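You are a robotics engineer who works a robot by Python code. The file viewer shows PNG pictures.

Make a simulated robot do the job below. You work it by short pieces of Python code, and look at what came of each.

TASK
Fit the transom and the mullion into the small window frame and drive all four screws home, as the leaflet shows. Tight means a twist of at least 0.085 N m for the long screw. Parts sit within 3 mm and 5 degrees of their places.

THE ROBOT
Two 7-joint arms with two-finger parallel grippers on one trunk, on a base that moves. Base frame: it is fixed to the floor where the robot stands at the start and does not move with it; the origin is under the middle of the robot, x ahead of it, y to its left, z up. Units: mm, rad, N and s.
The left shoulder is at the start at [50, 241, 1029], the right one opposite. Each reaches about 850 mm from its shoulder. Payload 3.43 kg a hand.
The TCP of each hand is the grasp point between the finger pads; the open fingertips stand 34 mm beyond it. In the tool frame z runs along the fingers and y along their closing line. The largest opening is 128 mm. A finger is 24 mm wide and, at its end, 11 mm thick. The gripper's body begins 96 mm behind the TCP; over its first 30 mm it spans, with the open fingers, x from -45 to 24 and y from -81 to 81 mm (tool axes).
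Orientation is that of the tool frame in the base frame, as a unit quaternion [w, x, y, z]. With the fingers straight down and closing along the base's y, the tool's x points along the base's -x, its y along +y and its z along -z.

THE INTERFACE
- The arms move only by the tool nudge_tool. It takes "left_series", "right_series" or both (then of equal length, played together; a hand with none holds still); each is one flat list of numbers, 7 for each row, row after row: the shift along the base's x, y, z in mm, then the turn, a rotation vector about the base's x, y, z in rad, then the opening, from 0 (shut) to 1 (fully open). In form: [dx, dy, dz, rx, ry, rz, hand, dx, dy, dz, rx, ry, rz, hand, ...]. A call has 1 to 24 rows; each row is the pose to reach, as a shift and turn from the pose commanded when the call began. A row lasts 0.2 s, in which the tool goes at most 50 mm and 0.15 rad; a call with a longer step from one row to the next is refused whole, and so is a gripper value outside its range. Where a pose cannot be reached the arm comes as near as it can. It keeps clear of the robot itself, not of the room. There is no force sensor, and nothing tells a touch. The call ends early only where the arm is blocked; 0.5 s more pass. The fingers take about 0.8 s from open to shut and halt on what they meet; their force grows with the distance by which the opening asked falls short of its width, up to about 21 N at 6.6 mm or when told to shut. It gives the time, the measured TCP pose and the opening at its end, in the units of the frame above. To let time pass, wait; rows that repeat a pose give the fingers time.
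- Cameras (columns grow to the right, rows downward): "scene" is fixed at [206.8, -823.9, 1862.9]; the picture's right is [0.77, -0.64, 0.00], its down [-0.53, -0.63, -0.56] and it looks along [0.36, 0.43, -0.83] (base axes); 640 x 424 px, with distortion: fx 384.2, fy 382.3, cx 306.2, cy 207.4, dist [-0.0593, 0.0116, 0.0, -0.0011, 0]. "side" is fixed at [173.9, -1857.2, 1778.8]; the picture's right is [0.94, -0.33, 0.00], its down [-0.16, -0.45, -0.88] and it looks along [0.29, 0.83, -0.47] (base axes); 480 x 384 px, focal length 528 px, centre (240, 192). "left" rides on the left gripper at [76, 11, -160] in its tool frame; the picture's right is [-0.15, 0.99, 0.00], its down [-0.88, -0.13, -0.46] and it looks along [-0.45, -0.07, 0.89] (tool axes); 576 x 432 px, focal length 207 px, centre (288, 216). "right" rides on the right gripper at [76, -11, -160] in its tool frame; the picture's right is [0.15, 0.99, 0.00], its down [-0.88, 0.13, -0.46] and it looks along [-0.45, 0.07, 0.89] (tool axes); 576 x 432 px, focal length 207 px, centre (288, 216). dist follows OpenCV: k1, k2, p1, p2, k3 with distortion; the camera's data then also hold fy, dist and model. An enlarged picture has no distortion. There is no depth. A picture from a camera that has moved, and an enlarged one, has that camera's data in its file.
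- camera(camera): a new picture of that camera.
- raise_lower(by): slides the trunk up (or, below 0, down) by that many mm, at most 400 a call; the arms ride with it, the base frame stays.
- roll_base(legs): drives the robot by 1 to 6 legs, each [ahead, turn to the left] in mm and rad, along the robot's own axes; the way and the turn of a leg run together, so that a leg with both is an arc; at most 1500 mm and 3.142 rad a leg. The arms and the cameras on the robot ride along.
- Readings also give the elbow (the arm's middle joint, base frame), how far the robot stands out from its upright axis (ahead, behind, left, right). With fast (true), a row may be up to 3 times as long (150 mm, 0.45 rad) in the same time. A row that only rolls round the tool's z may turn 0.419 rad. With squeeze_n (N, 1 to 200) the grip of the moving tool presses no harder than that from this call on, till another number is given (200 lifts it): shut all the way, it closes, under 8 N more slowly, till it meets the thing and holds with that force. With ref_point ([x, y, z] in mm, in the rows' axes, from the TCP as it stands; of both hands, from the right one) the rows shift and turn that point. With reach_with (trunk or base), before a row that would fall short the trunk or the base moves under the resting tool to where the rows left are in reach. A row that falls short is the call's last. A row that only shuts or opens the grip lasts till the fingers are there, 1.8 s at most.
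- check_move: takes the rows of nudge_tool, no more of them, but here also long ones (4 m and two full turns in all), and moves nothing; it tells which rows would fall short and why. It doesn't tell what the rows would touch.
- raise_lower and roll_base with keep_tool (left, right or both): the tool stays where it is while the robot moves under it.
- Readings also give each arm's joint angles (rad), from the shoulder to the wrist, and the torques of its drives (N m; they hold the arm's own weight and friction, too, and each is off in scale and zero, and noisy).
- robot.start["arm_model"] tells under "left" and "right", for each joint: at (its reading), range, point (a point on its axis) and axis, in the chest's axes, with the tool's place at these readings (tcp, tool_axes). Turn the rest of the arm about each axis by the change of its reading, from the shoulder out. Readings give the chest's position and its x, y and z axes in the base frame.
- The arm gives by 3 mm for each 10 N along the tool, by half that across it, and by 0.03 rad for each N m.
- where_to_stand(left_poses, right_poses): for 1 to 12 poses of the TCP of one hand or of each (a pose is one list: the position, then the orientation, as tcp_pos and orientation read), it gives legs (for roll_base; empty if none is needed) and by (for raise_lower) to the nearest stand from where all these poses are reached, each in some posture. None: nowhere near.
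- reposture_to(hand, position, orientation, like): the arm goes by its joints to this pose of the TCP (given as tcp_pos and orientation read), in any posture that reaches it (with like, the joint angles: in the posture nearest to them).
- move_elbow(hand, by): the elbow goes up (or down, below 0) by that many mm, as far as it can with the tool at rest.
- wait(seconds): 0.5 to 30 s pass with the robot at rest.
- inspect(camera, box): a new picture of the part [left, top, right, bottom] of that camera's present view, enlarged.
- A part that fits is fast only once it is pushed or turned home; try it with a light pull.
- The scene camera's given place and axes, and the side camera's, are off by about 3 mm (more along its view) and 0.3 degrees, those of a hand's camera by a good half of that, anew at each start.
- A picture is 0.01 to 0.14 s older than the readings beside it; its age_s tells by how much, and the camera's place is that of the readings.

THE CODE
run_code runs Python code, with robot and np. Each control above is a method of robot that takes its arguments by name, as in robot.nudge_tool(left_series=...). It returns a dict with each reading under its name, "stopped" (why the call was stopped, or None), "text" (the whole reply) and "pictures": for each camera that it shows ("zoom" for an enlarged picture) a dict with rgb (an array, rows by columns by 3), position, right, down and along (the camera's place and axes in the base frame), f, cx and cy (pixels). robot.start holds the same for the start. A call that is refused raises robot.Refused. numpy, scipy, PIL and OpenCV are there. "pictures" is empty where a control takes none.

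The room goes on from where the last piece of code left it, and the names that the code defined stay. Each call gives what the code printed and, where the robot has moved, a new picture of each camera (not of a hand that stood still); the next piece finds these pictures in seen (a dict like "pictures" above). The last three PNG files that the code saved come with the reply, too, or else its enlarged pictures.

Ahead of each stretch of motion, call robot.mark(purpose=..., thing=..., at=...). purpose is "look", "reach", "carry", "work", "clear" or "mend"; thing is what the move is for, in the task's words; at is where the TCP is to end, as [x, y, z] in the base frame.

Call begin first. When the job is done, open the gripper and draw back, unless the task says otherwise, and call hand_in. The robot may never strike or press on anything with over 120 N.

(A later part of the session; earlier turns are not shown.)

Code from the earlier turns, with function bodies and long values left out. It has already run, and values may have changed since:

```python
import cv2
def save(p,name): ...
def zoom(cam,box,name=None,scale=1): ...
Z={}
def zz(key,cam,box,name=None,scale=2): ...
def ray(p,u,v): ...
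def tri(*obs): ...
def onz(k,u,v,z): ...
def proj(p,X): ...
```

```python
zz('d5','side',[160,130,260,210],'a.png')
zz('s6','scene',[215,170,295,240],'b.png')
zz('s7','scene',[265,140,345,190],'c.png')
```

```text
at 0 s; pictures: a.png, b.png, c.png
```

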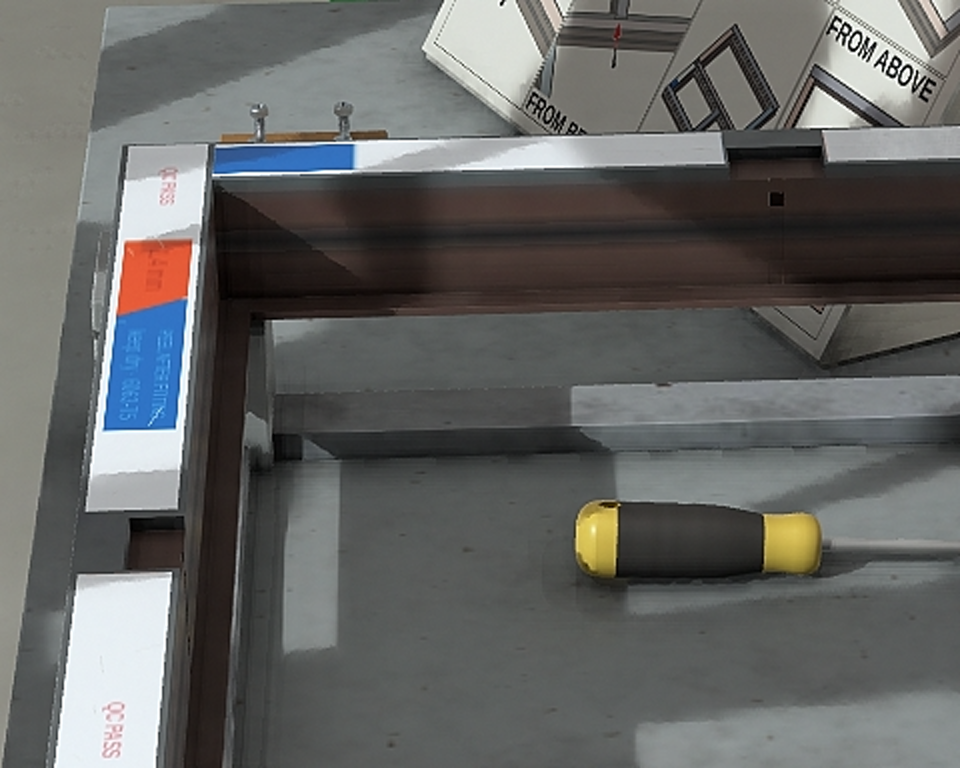

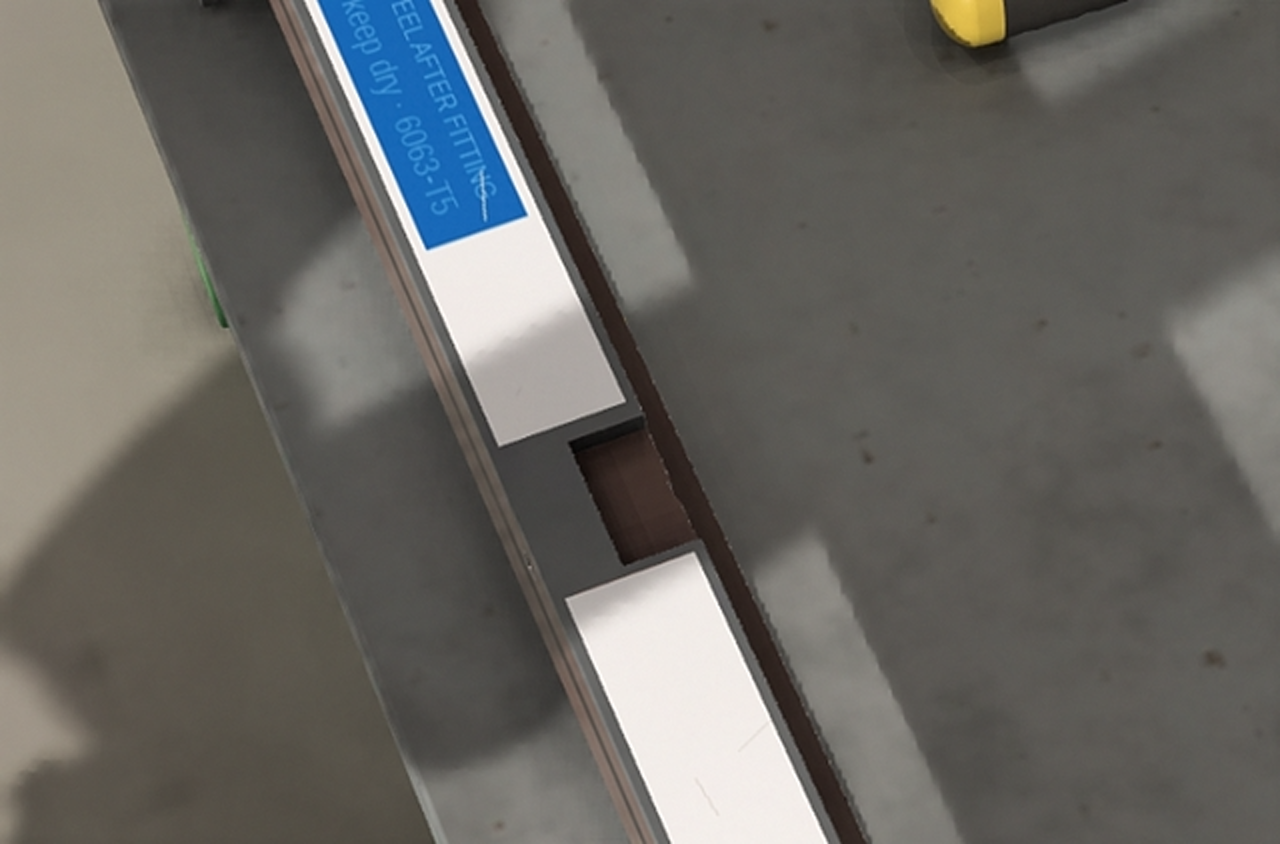

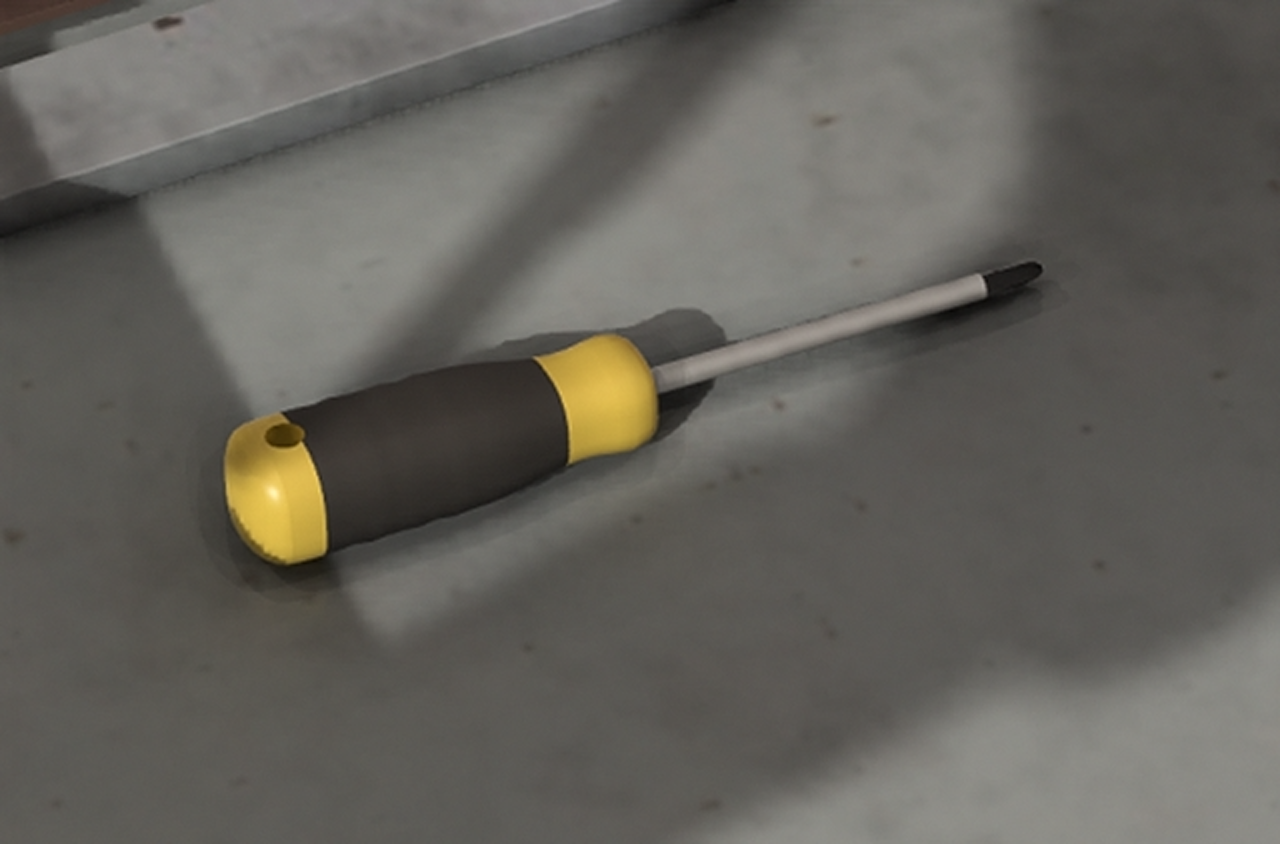

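```python
zz('s8','scene',[280,290,370,350],'a.png')
zz('s9','scene',[375,245,475,310],'b.png')
zz('d6','side',[212,160,282,215],'c.png')
```

```text
at 0 s; pictures: a.png, b.png, c.png
```

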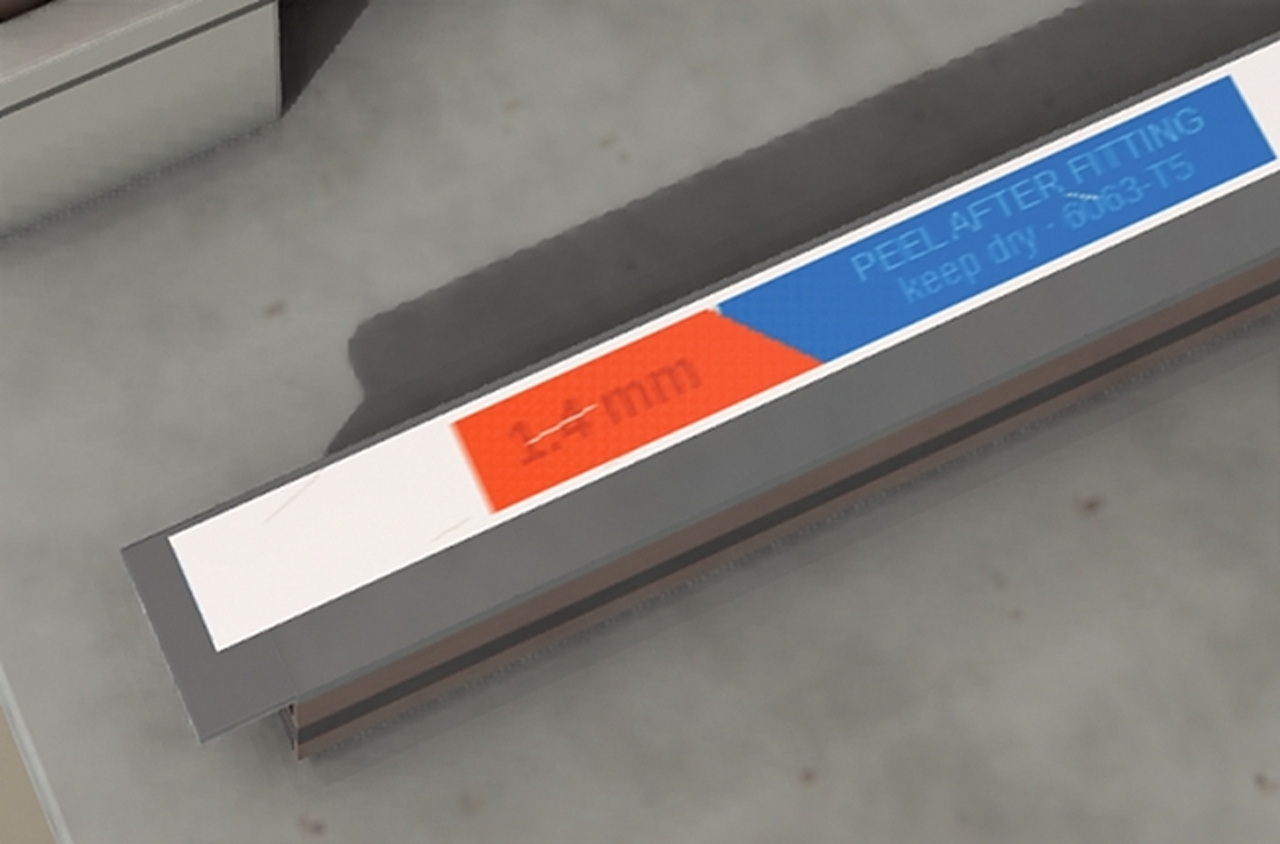

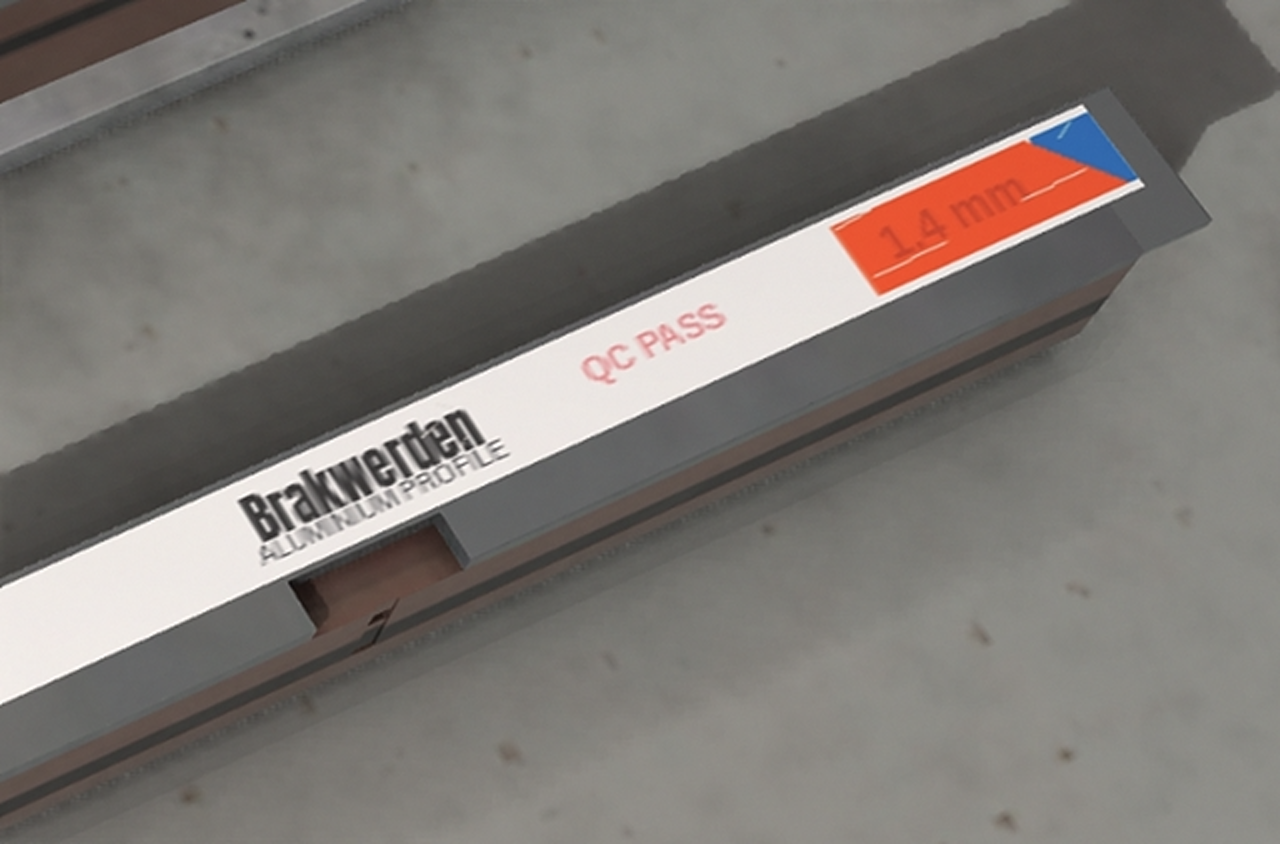

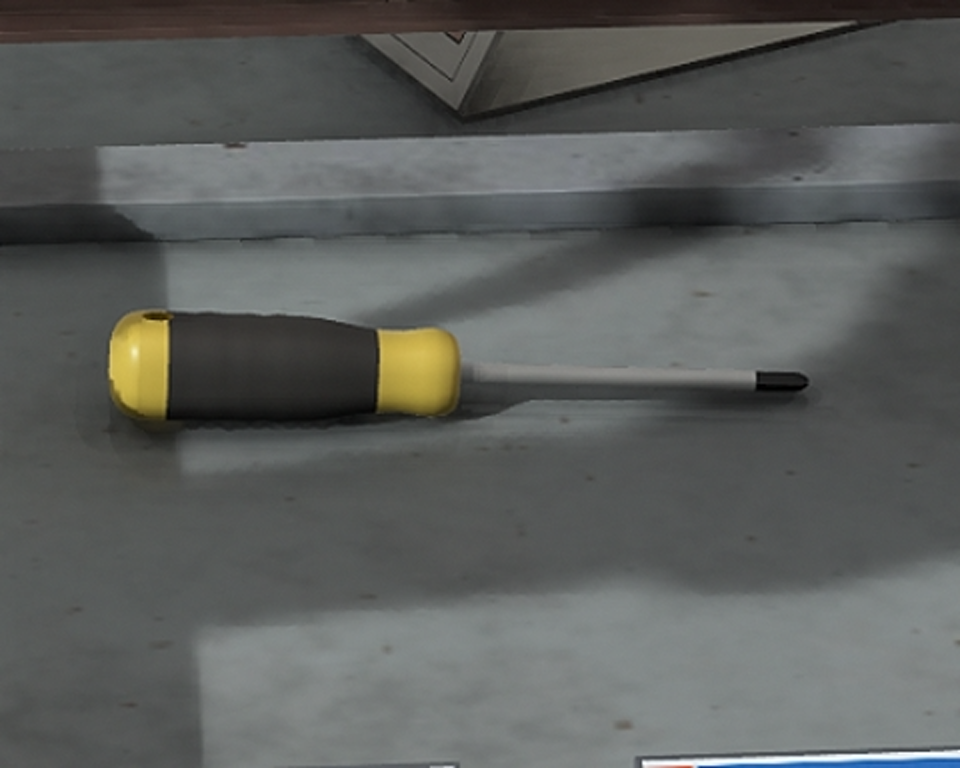

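```python
OBS={
'FR_tape_corner':[('s1',344,632),('d1',270,233)],
'R_tape_in0':[('s1',445,428),('d1',371,183)],
'R_tape_out0':[('s1',506,561),('d1',367,229)],
'F_red':[('s1',264,411),('d1',286,160)],
'R_tape_out1':[('s2',438,476),('d2',402,179)],
'R_tape_in1':[('s2',361,345),('d2',396,131)],
'R_tape_out2':[('s2',629,399),('d2',521,175)],
'R_tape_in2':[('s2',547,269),('d2',513,127)],
'R_hole':[('s2',531,488),('d2',461,218)],
'R_tape_out3':[('s3',758,251),('d3',595,234)],
'R_tape_in3':[('s3',698,180),('d3',573,188)],
'BR_tape_corner':[('s3',847,218),('d3',693,232)],
'BL_tape_corner':[('s4',786,447),('d4',611,339)],
'B_blue_a':[('s4',1003,814),('d4',649,606)],
'B_blue_b':[('s4',1066,795),('d4',738,604)],
'FL_tape_corner':[('s5',158,384),('d5',128,146)],
'L_tape_out1':[('s5',912,160),('d5',723,133)],
'L_tape_in1':[('s5',951,226),('d5',724,164)],
'L_tape_out2':[('s5',1036,122),('d5',821,130)],
'L_tape_in2':[('s5',1076,187),('d5',825,162)],
'L_hole_in':[('s5',1018,247),('d5',777,199)],
'F_tape_out1':[('s6',499,445),('d5',86,511)],
'F_tape_in1':[('s6',625,401),('d5',178,509)],
'F_tape_out2':[('s6',566,599),('d5',77,574)],
'F_tape_in2':[('s6',694,552),('d5',171,572)],
'screw_a':[('s5',158,108),('d5',259,108)],
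'screw_b':[('s5',266,78),('d5',343,107)],
'sd_tip':[('s7',1042,268),('d6',809,381)],
'sd_black':[('s7',985,285),('d6',756,380)],
'sd_neck':[('s7',655,380),('d6',462,372)],
'T_tape_00':[('s8',169,538),('d1',249,551)],
'T_tape_01':[('s8',218,651),('d1',246,590)],
'T_c00':[('s8',121,550),('d1',227,550)],
'T_c01':[('s8',201,742),('d1',219,616)],
'T_tape_10':[('s9',1083,105),('d3',531,568)],
'T_tape_11':[('s9',1144,185),('d3',545,606)],
'T_c10':[('s9',1107,88),('d3',553,565)],
'T_c11':[('s9',1211,218),('d3',580,629)],
'T_hole':[('s9',378,619),('d2',656,604)],
'T_notch0':[('s9',289,580),('d2',597,550)],
'T_notch1':[('s9',441,512),('d2',709,546)],
'T_bot0':[('s8',300,758),('d1',291,729)],
'T_bot1':[('s9',1079,337),('d3',504,752)],
'M_c0':[('s4',303,83),('d4',353,127)],
'M_c1':[('s4',385,69),('d4',457,128)],
'M_tape0':[('s4',316,89),('d4',363,134)],
'M_tape1':[('s4',382,77),('d4',449,135)],
'blockBR_bot':[('s3',628,493),('d3',523,545)],
'blockFR_bot':[('s1',629,818),('d1',434,525)],
}
P={}
for k,o in OBS.items():
    X,e=tri(*o); P[k]=X; print(k,X,e)
```

```text
FR_tape_corner [ 405.5 -468.4  920.9] [1.7, 1.7]
R_tape_in0 [ 449.8 -445.8  921.5] [2.0, 2.0]
R_tape_out0 [ 441.  -477.3  920.6] [1.9, 1.9]
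F_red [ 422.4 -418.6  922.1] [1.7, 1.7]
R_tape_out1 [ 649.  -534.5  919.5] [3.1, 3.1]
R_tape_in1 [ 657.6 -503.4  920.7] [3.2, 3.2]
R_tape_out2 [ 690.8 -546.7  919.8] [3.2, 3.2]
R_tape_in2 [ 699.6 -514.9  920.4] [3.5, 3.5]
R_hole [ 668.7 -543.8  904.2] [3.1, 3.1]
R_tape_out3 [ 976.2 -625.   917.6] [4.8, 4.8]
R_tape_in3 [ 984.9 -593.1  917.7] [5.1, 5.1]
BR_tape_corner [1010.8 -636.2  917.9] [4.9, 4.9]
BL_tape_corner [1168.9  -55.9  923. ] [5.6, 5.6]
B_blue_a [1086.7 -241.3  922.6] [4.9, 4.9]
B_blue_b [1112.3 -247.9  921.6] [5.7, 5.7]
FL_tape_corner [565.3 105.8 928.9] [2.0, 2.0]
L_tape_out1 [808.1  40.9 925.6] [4.0, 4.0]
L_tape_in1 [797.9   7.8 926.5] [3.5, 3.5]
L_tape_out2 [848.7  28.4 926.6] [3.6, 3.6]
L_tape_in2 [839.4  -3.4 926.2] [3.3, 3.3]
L_hole_in [819.    1.1 910. ] [3.7, 3.7]
F_tape_out1 [ 477.4 -211.   924.1] [1.9, 1.9]
F_tape_in1 [ 509.6 -219.7  923.5] [2.3, 2.3]
F_tape_out2 [ 463.8 -258.9  924.4] [1.8, 1.8]
F_tape_in2 [ 496.  -267.3  923.6] [2.0, 2.0]
screw_a [664.2 289.9 859.3] [2.9, 2.9]
screw_b [701.9 280.  858.4] [3.0, 3.0]
sd_tip [ 894.6 -144.   800.8] [4.4, 4.4]
sd_black [ 879.7 -140.4  802.1] [4.0, 4.0]
sd_neck [ 798.  -118.4  808.6] [3.0, 3.0]
T_tape_00 [ 372.2 -565.3  846.6] [1.6, 1.6]
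T_tape_01 [ 366.3 -587.7  846. ] [1.7, 1.7]
T_c00 [ 364.3 -561.   845.9] [2.1, 2.1]
T_c01 [ 353.7 -598.5  844.9] [2.0, 2.0]
T_tape_10 [ 908.  -713.8  843. ] [4.5, 4.5]
T_tape_11 [ 901.2 -736.2  843.4] [4.3, 4.3]
T_c10 [ 916.4 -714.7  842.8] [4.6, 4.6]
T_c11 [ 906.6 -751.6  842.8] [4.2, 4.2]
T_hole [ 687.3 -690.7  828.4] [3.5, 3.5]
T_notch0 [ 671.7 -673.6  843.6] [3.3, 3.3]
T_notch1 [ 709.7 -684.7  844. ] [3.0, 3.0]
T_bot0 [ 375.3 -601.3  789.9] [2.7, 2.7]
T_bot1 [ 886.8 -746.8  792.6] [1.8, 1.8]
M_c0 [1253.   307.3  853.6] [5.9, 5.9]
M_c1 [1288.9  293.4  853. ] [6.8, 6.8]
M_tape0 [1254.2  300.5  853.4] [5.6, 5.6]
M_tape1 [1284.7  290.8  851.9] [6.4, 6.4]
blockBR_bot [ 954.1 -634.8  790. ] [4.8, 4.8]
blockFR_bot [ 455.4 -497.3  792.5] [2.3, 2.3]
at 0 s; pictures: none, as the robot has not moved
```

```python
zz('dr1','side',[0,0,240,192],'a.png')
zz('dr2','side',[0,192,240,384],'b.png')
zz('sr','scene',[0,150,320,424],'c.png')
```

```text
at 0 s; pictures: a.png, b.png, c.png
```

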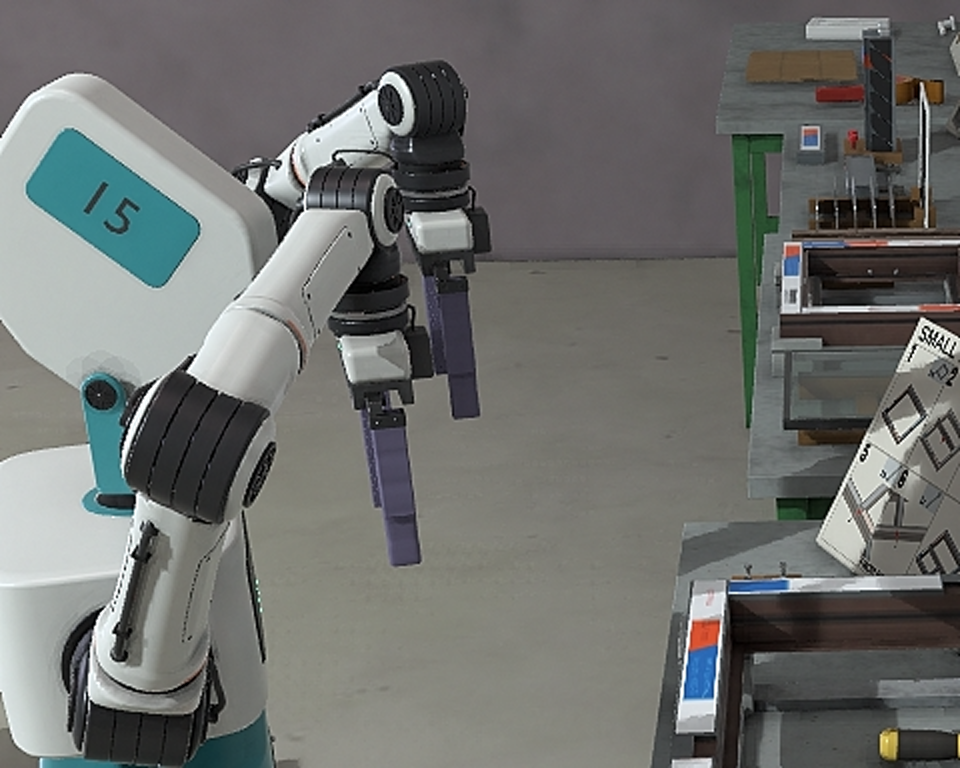

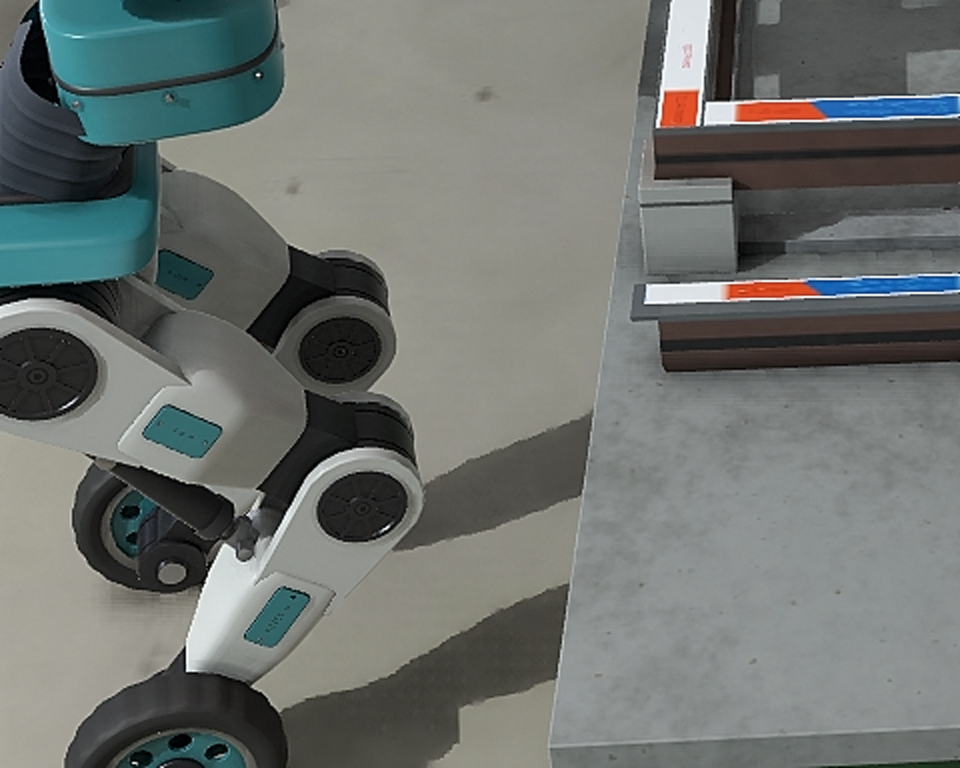

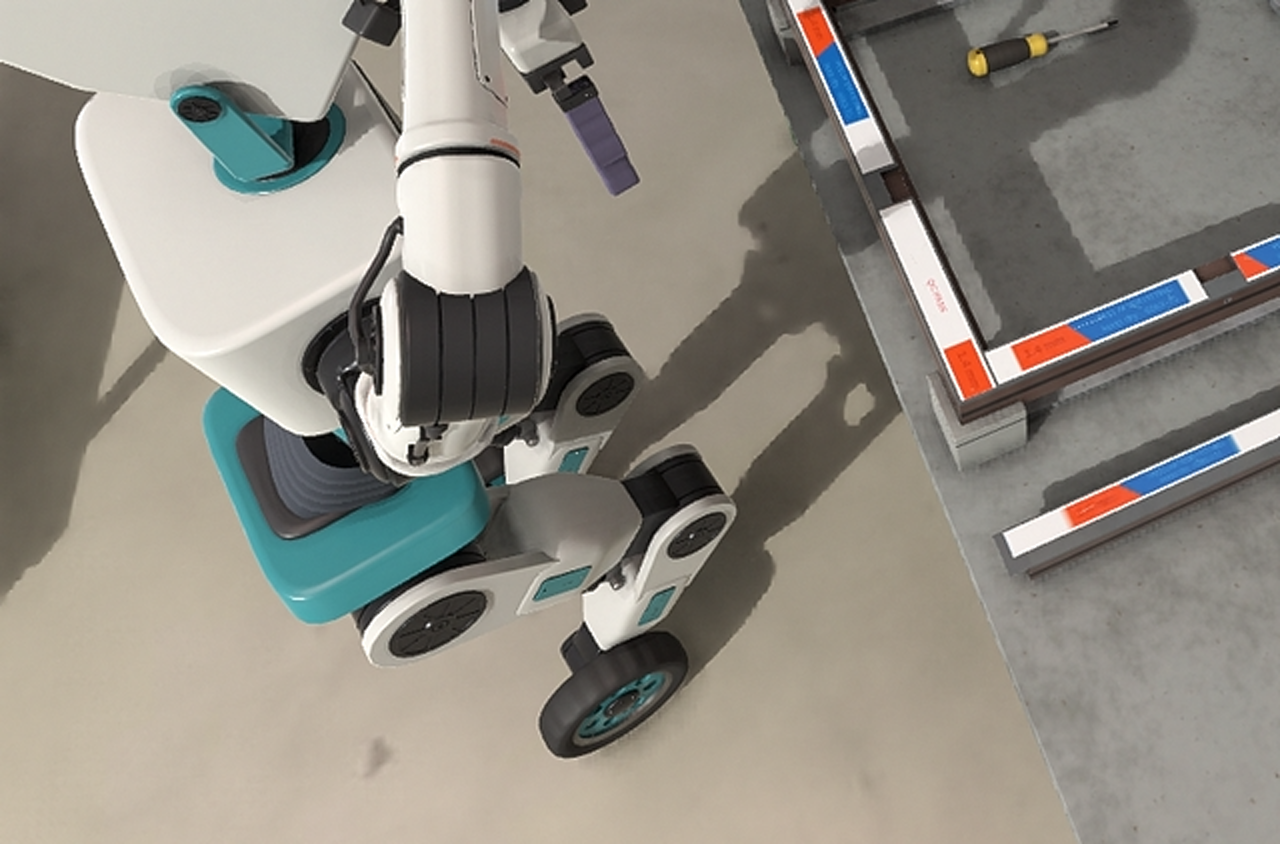

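```python
zz('l1','left',[200,170,480,300],'a.png')
zz('l2','left',[0,130,260,330],'b.png')
zz('r1','right',[60,130,320,300],'c.png')
for k in ['l1','r1']: print({a:b for a,b in Z[k].items() if a!='rgb'})
```

```text
{'position': array([ 277.6,  126.4, 1330.6]), 'right': array([ 0.1456,  0.9893, -0.0023]), 'down': array([ 0.8813, -0.1286,  0.4549]), 'along': array([ 0.4497, -0.0683, -0.8906]), 'f': 426.0, 'cx': 181.0, 'cy': 176.9, 'age_s': 0.039, 'scale': 2}
{'position': array([ 192.5, -157.1, 1303.3]), 'right': array([-1.460e-01,  9.892e-01,  2.000e-04]), 'down': array([0.8807, 0.13  , 0.4555]), 'along': array([ 0.4506,  0.0667, -0.8903]), 'f': 458.7, 'cx': 505.1, 'cy': 218.2, 'age_s': 0.046, 'scale': 2}
at 0 s; pictures: a.png, b.png, c.png
```

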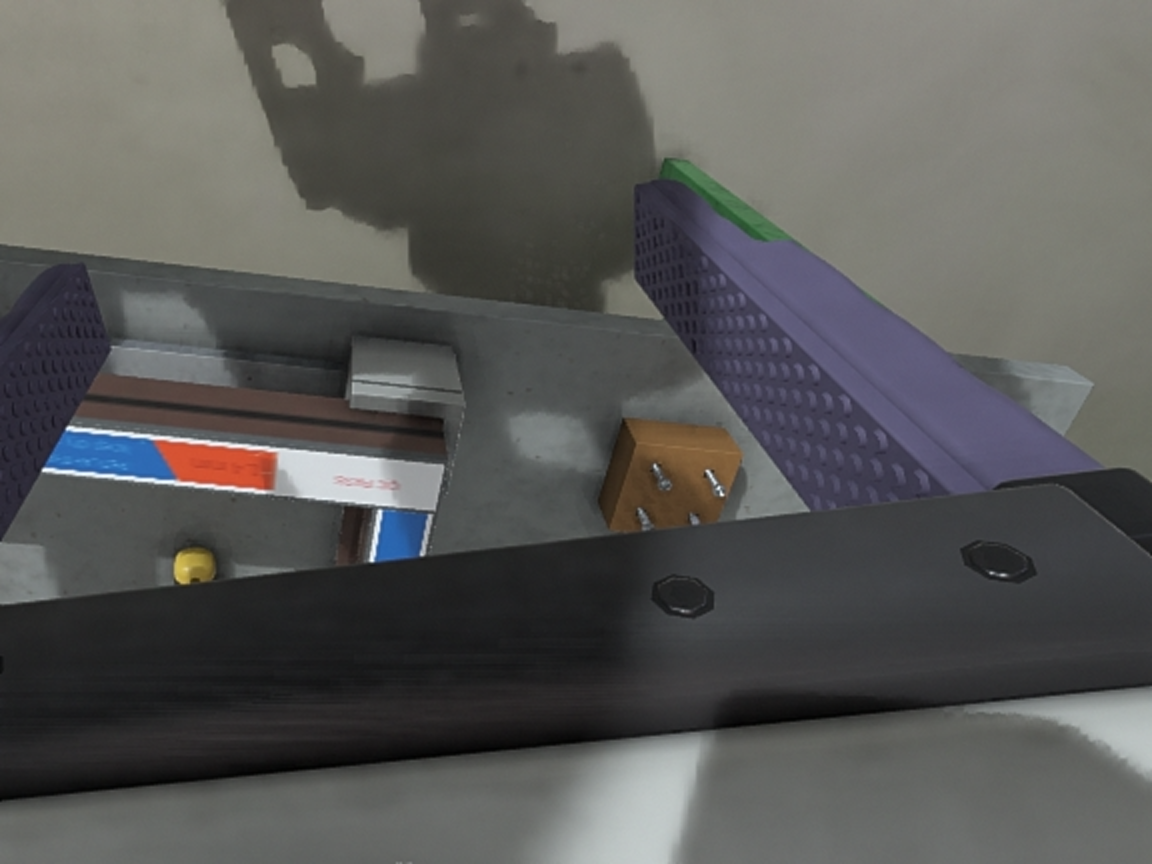

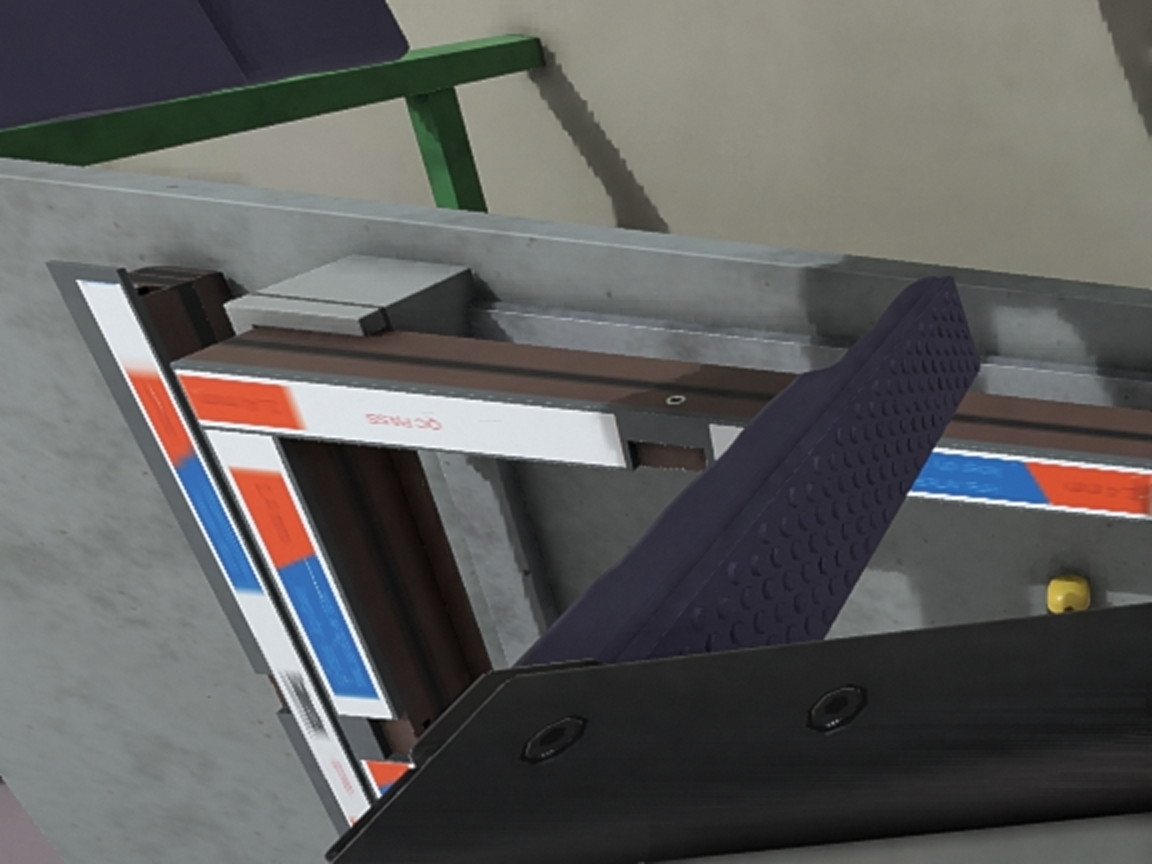

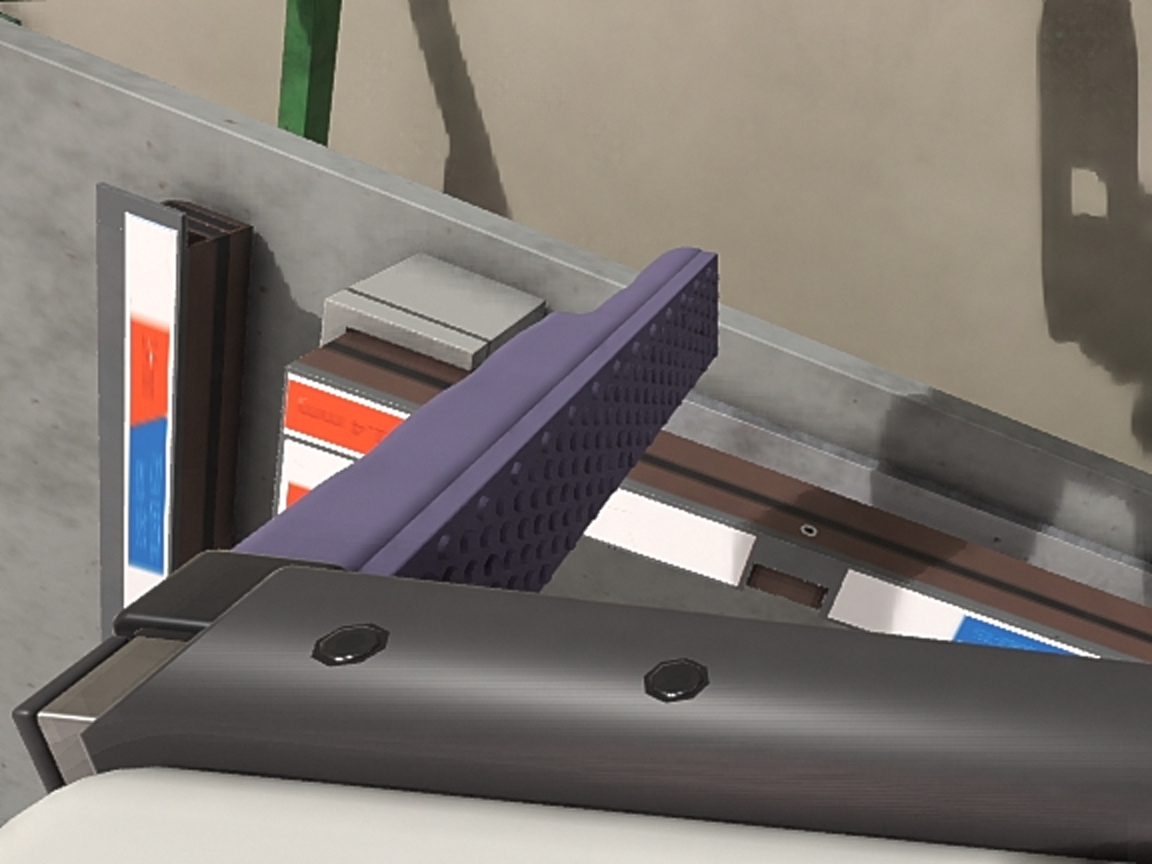

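```python
from scipy.spatial.transform import Rotation as Rot
def q2R(q): return Rot.from_quat([q[1],q[2],q[3],q[0]]).as_matrix()
def R2q(R):
    q=Rot.from_matrix(R).as_quat(); return [float(q[3]),float(q[0]),float(q[1]),float(q[2])]
S0=robot.start
np.set_printoptions(suppress=True,precision=3,linewidth=160)
for h,k in (('left','l1'),('right','r1')):
    R=q2R(S0[h+'_orientation']); t=np.array(S0[h+'_tcp_pos']); p=Z[k]
    print(h,S0[h+'_orientation'],t,R.T@(p['position']-t),R.T@p['right'],R.T@p['down'],R.T@p['along'])
    for y in (-64,64):
        for x in (-12,12):
            print(x,y,proj(p,t+R@np.array([x,y,34])))
zz('lf1','left',[190,180,250,240],'a.png')
zz('lf2','left',[330,160,390,220],'b.png')
r=robot.camera(camera='left'); print(r.keys()); print(r['text'])
```

```text
left [0.0, 0.0, 1.0, -0.001] [ 353.3  115.1 1172.7] [  75.7     10.984 -157.922] [-0.146  0.989  0.   ] [-0.881 -0.13  -0.455] [-0.45  -0.067  0.891]
-12 -64 [119.805 353.292]
12 -64 [ 92.449 265.155]
-12 64 [631.363 284.975]
12 64 [630.978 189.25 ]
right [0.0, 0.0, 1.0, 0.0] [ 268.1 -144.5 1143.6] [  75.6  -12.6 -159.7] [ 0.146  0.989 -0.   ] [-0.881  0.13  -0.456] [-0.451  0.067  0.89 ]
-12 -64 [730.532 358.741]
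12 -64 [731.466 256.373]
-12 64 [1276.766  432.153]
12 64 [1306.308  337.873]
dict_keys(['stopped', 'text', 'taken', 'pictures'])
taken
at 0 s; pictures: a.png, b.png
```

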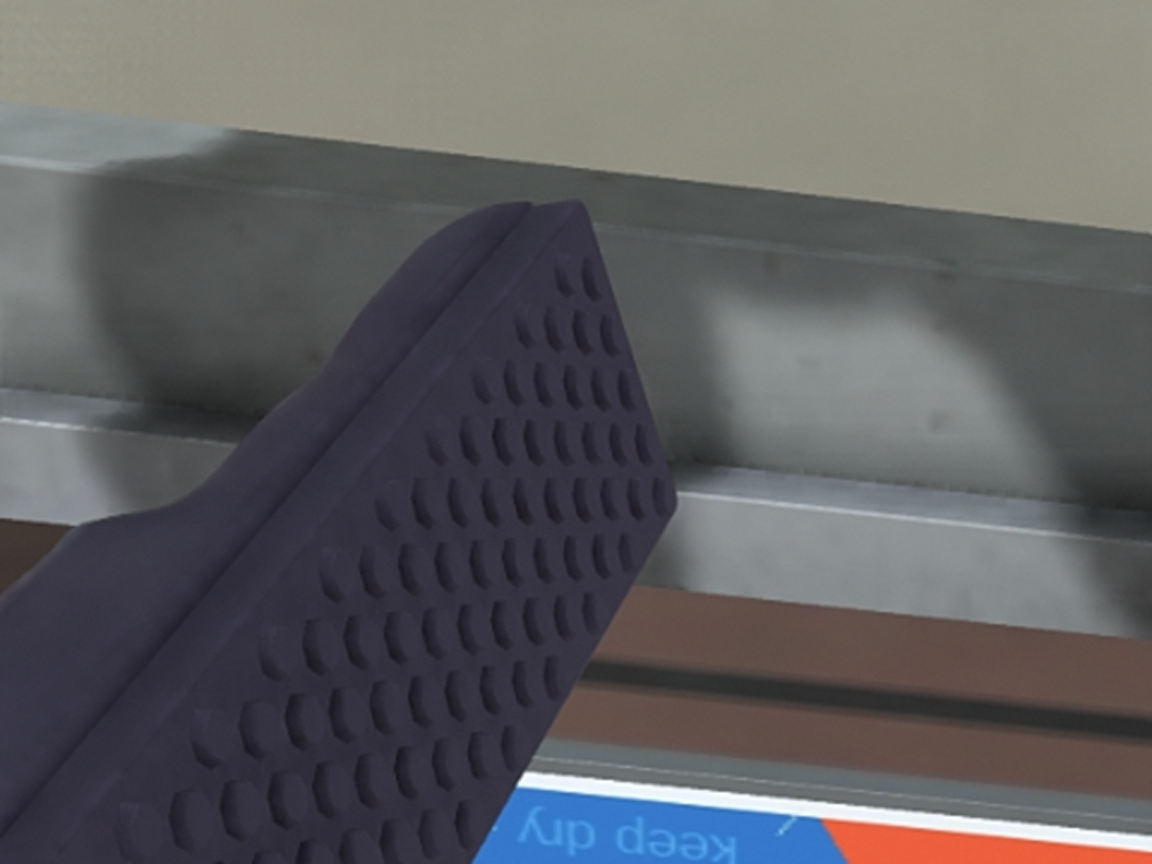

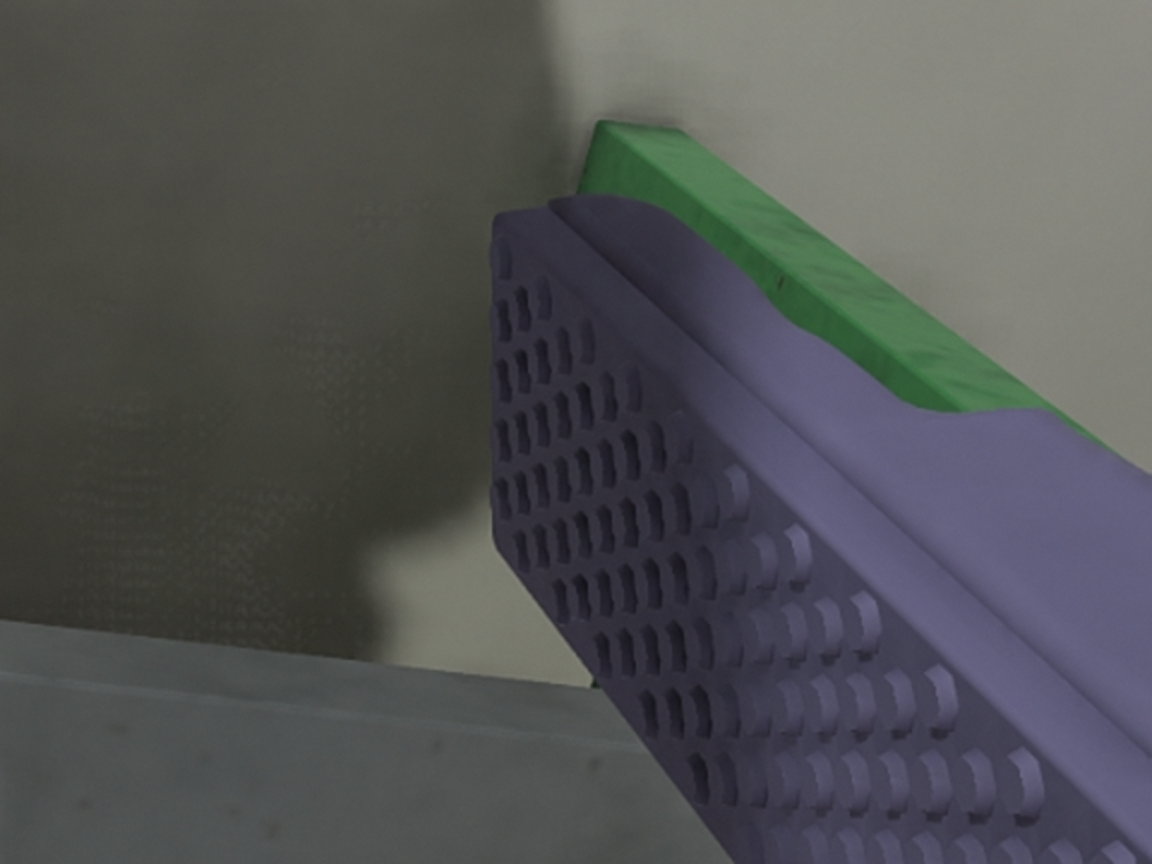

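```python
zz('sL','scene',[170,5,350,125],'a.png')
zz('dL','side',[165,70,295,180],'b.png')
zz('sT','scene',[280,230,600,424],'c.png')
```

```text
at 0 s; pictures: a.png, b.png, c.png
```

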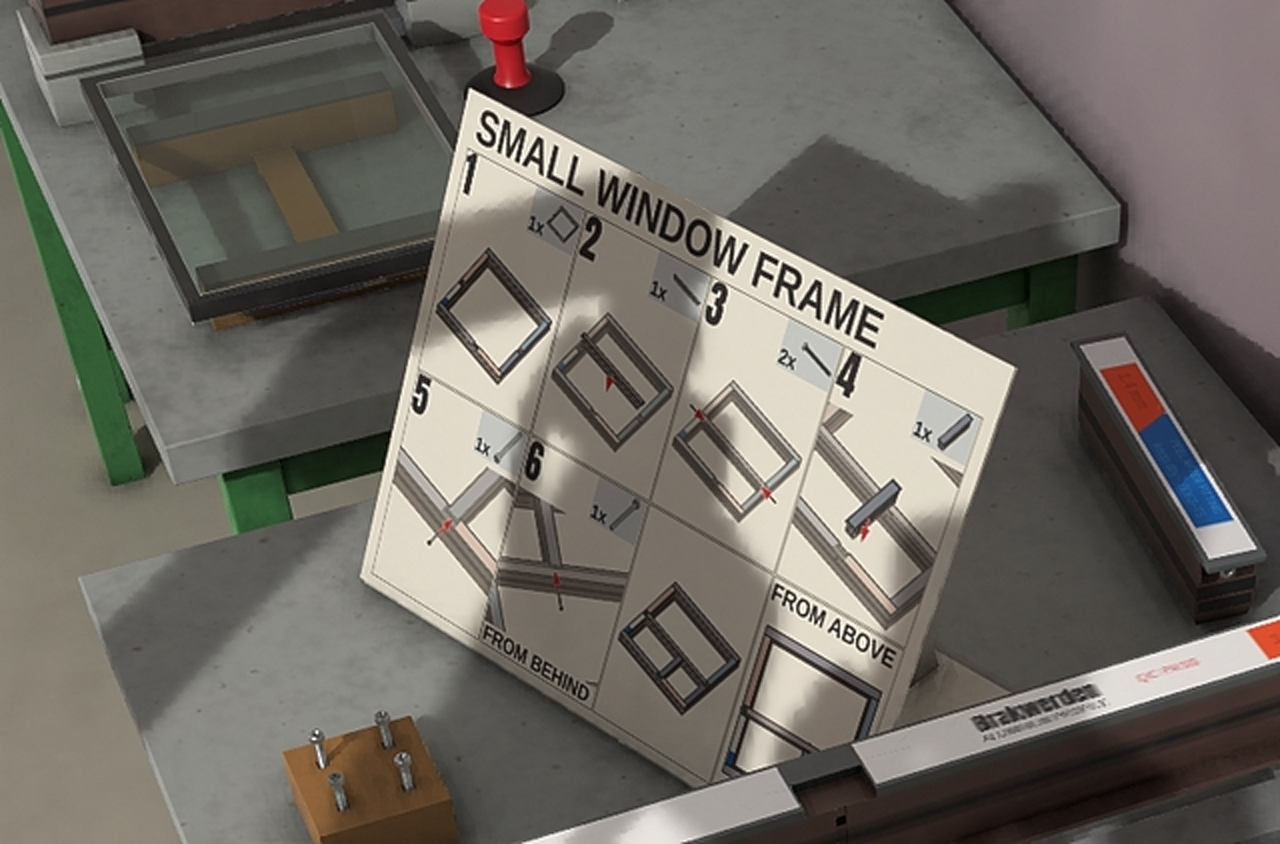

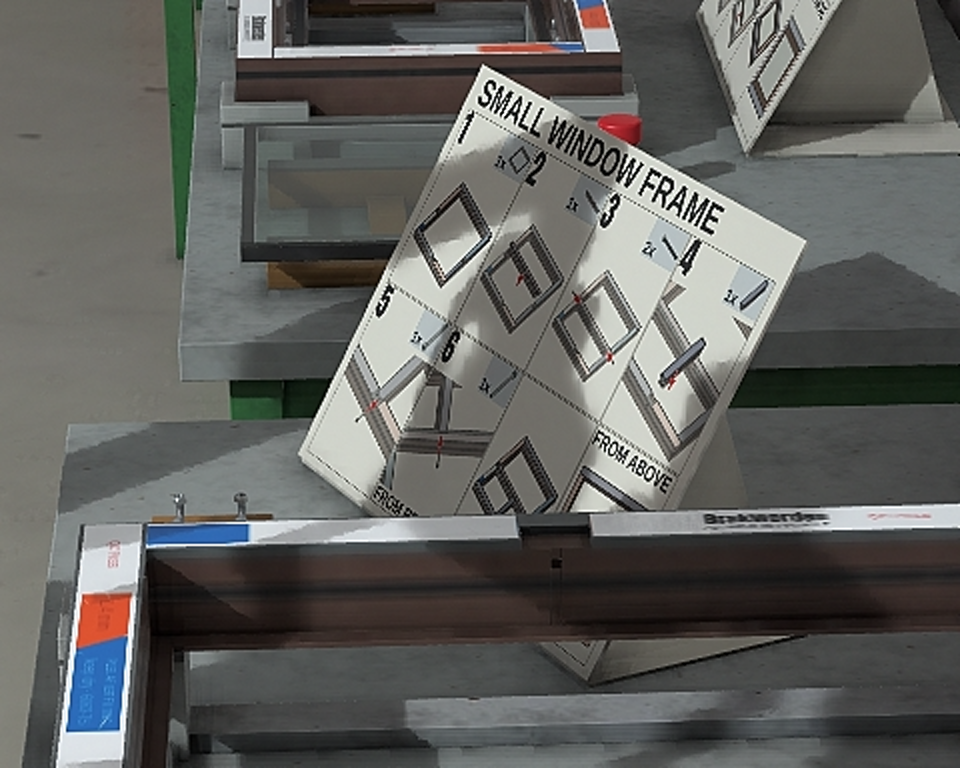

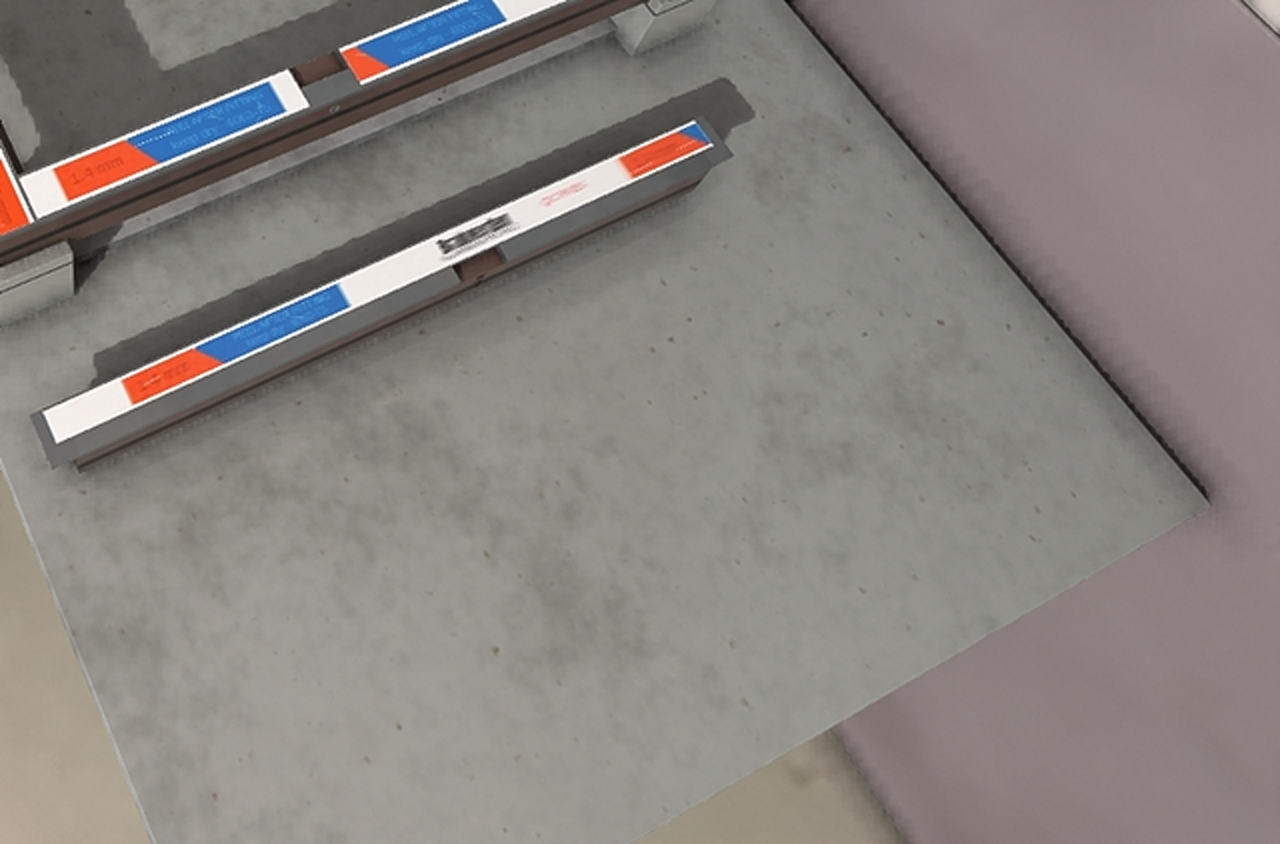

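```python
zz('l3','left',[5,182,101,254],'a.png')
zz('l4','left',[115,195,211,267],'b.png')
zz('l5','left',[255,205,385,275],'c.png')
```

```text
at 0 s; pictures: a.png, b.png, c.png
```

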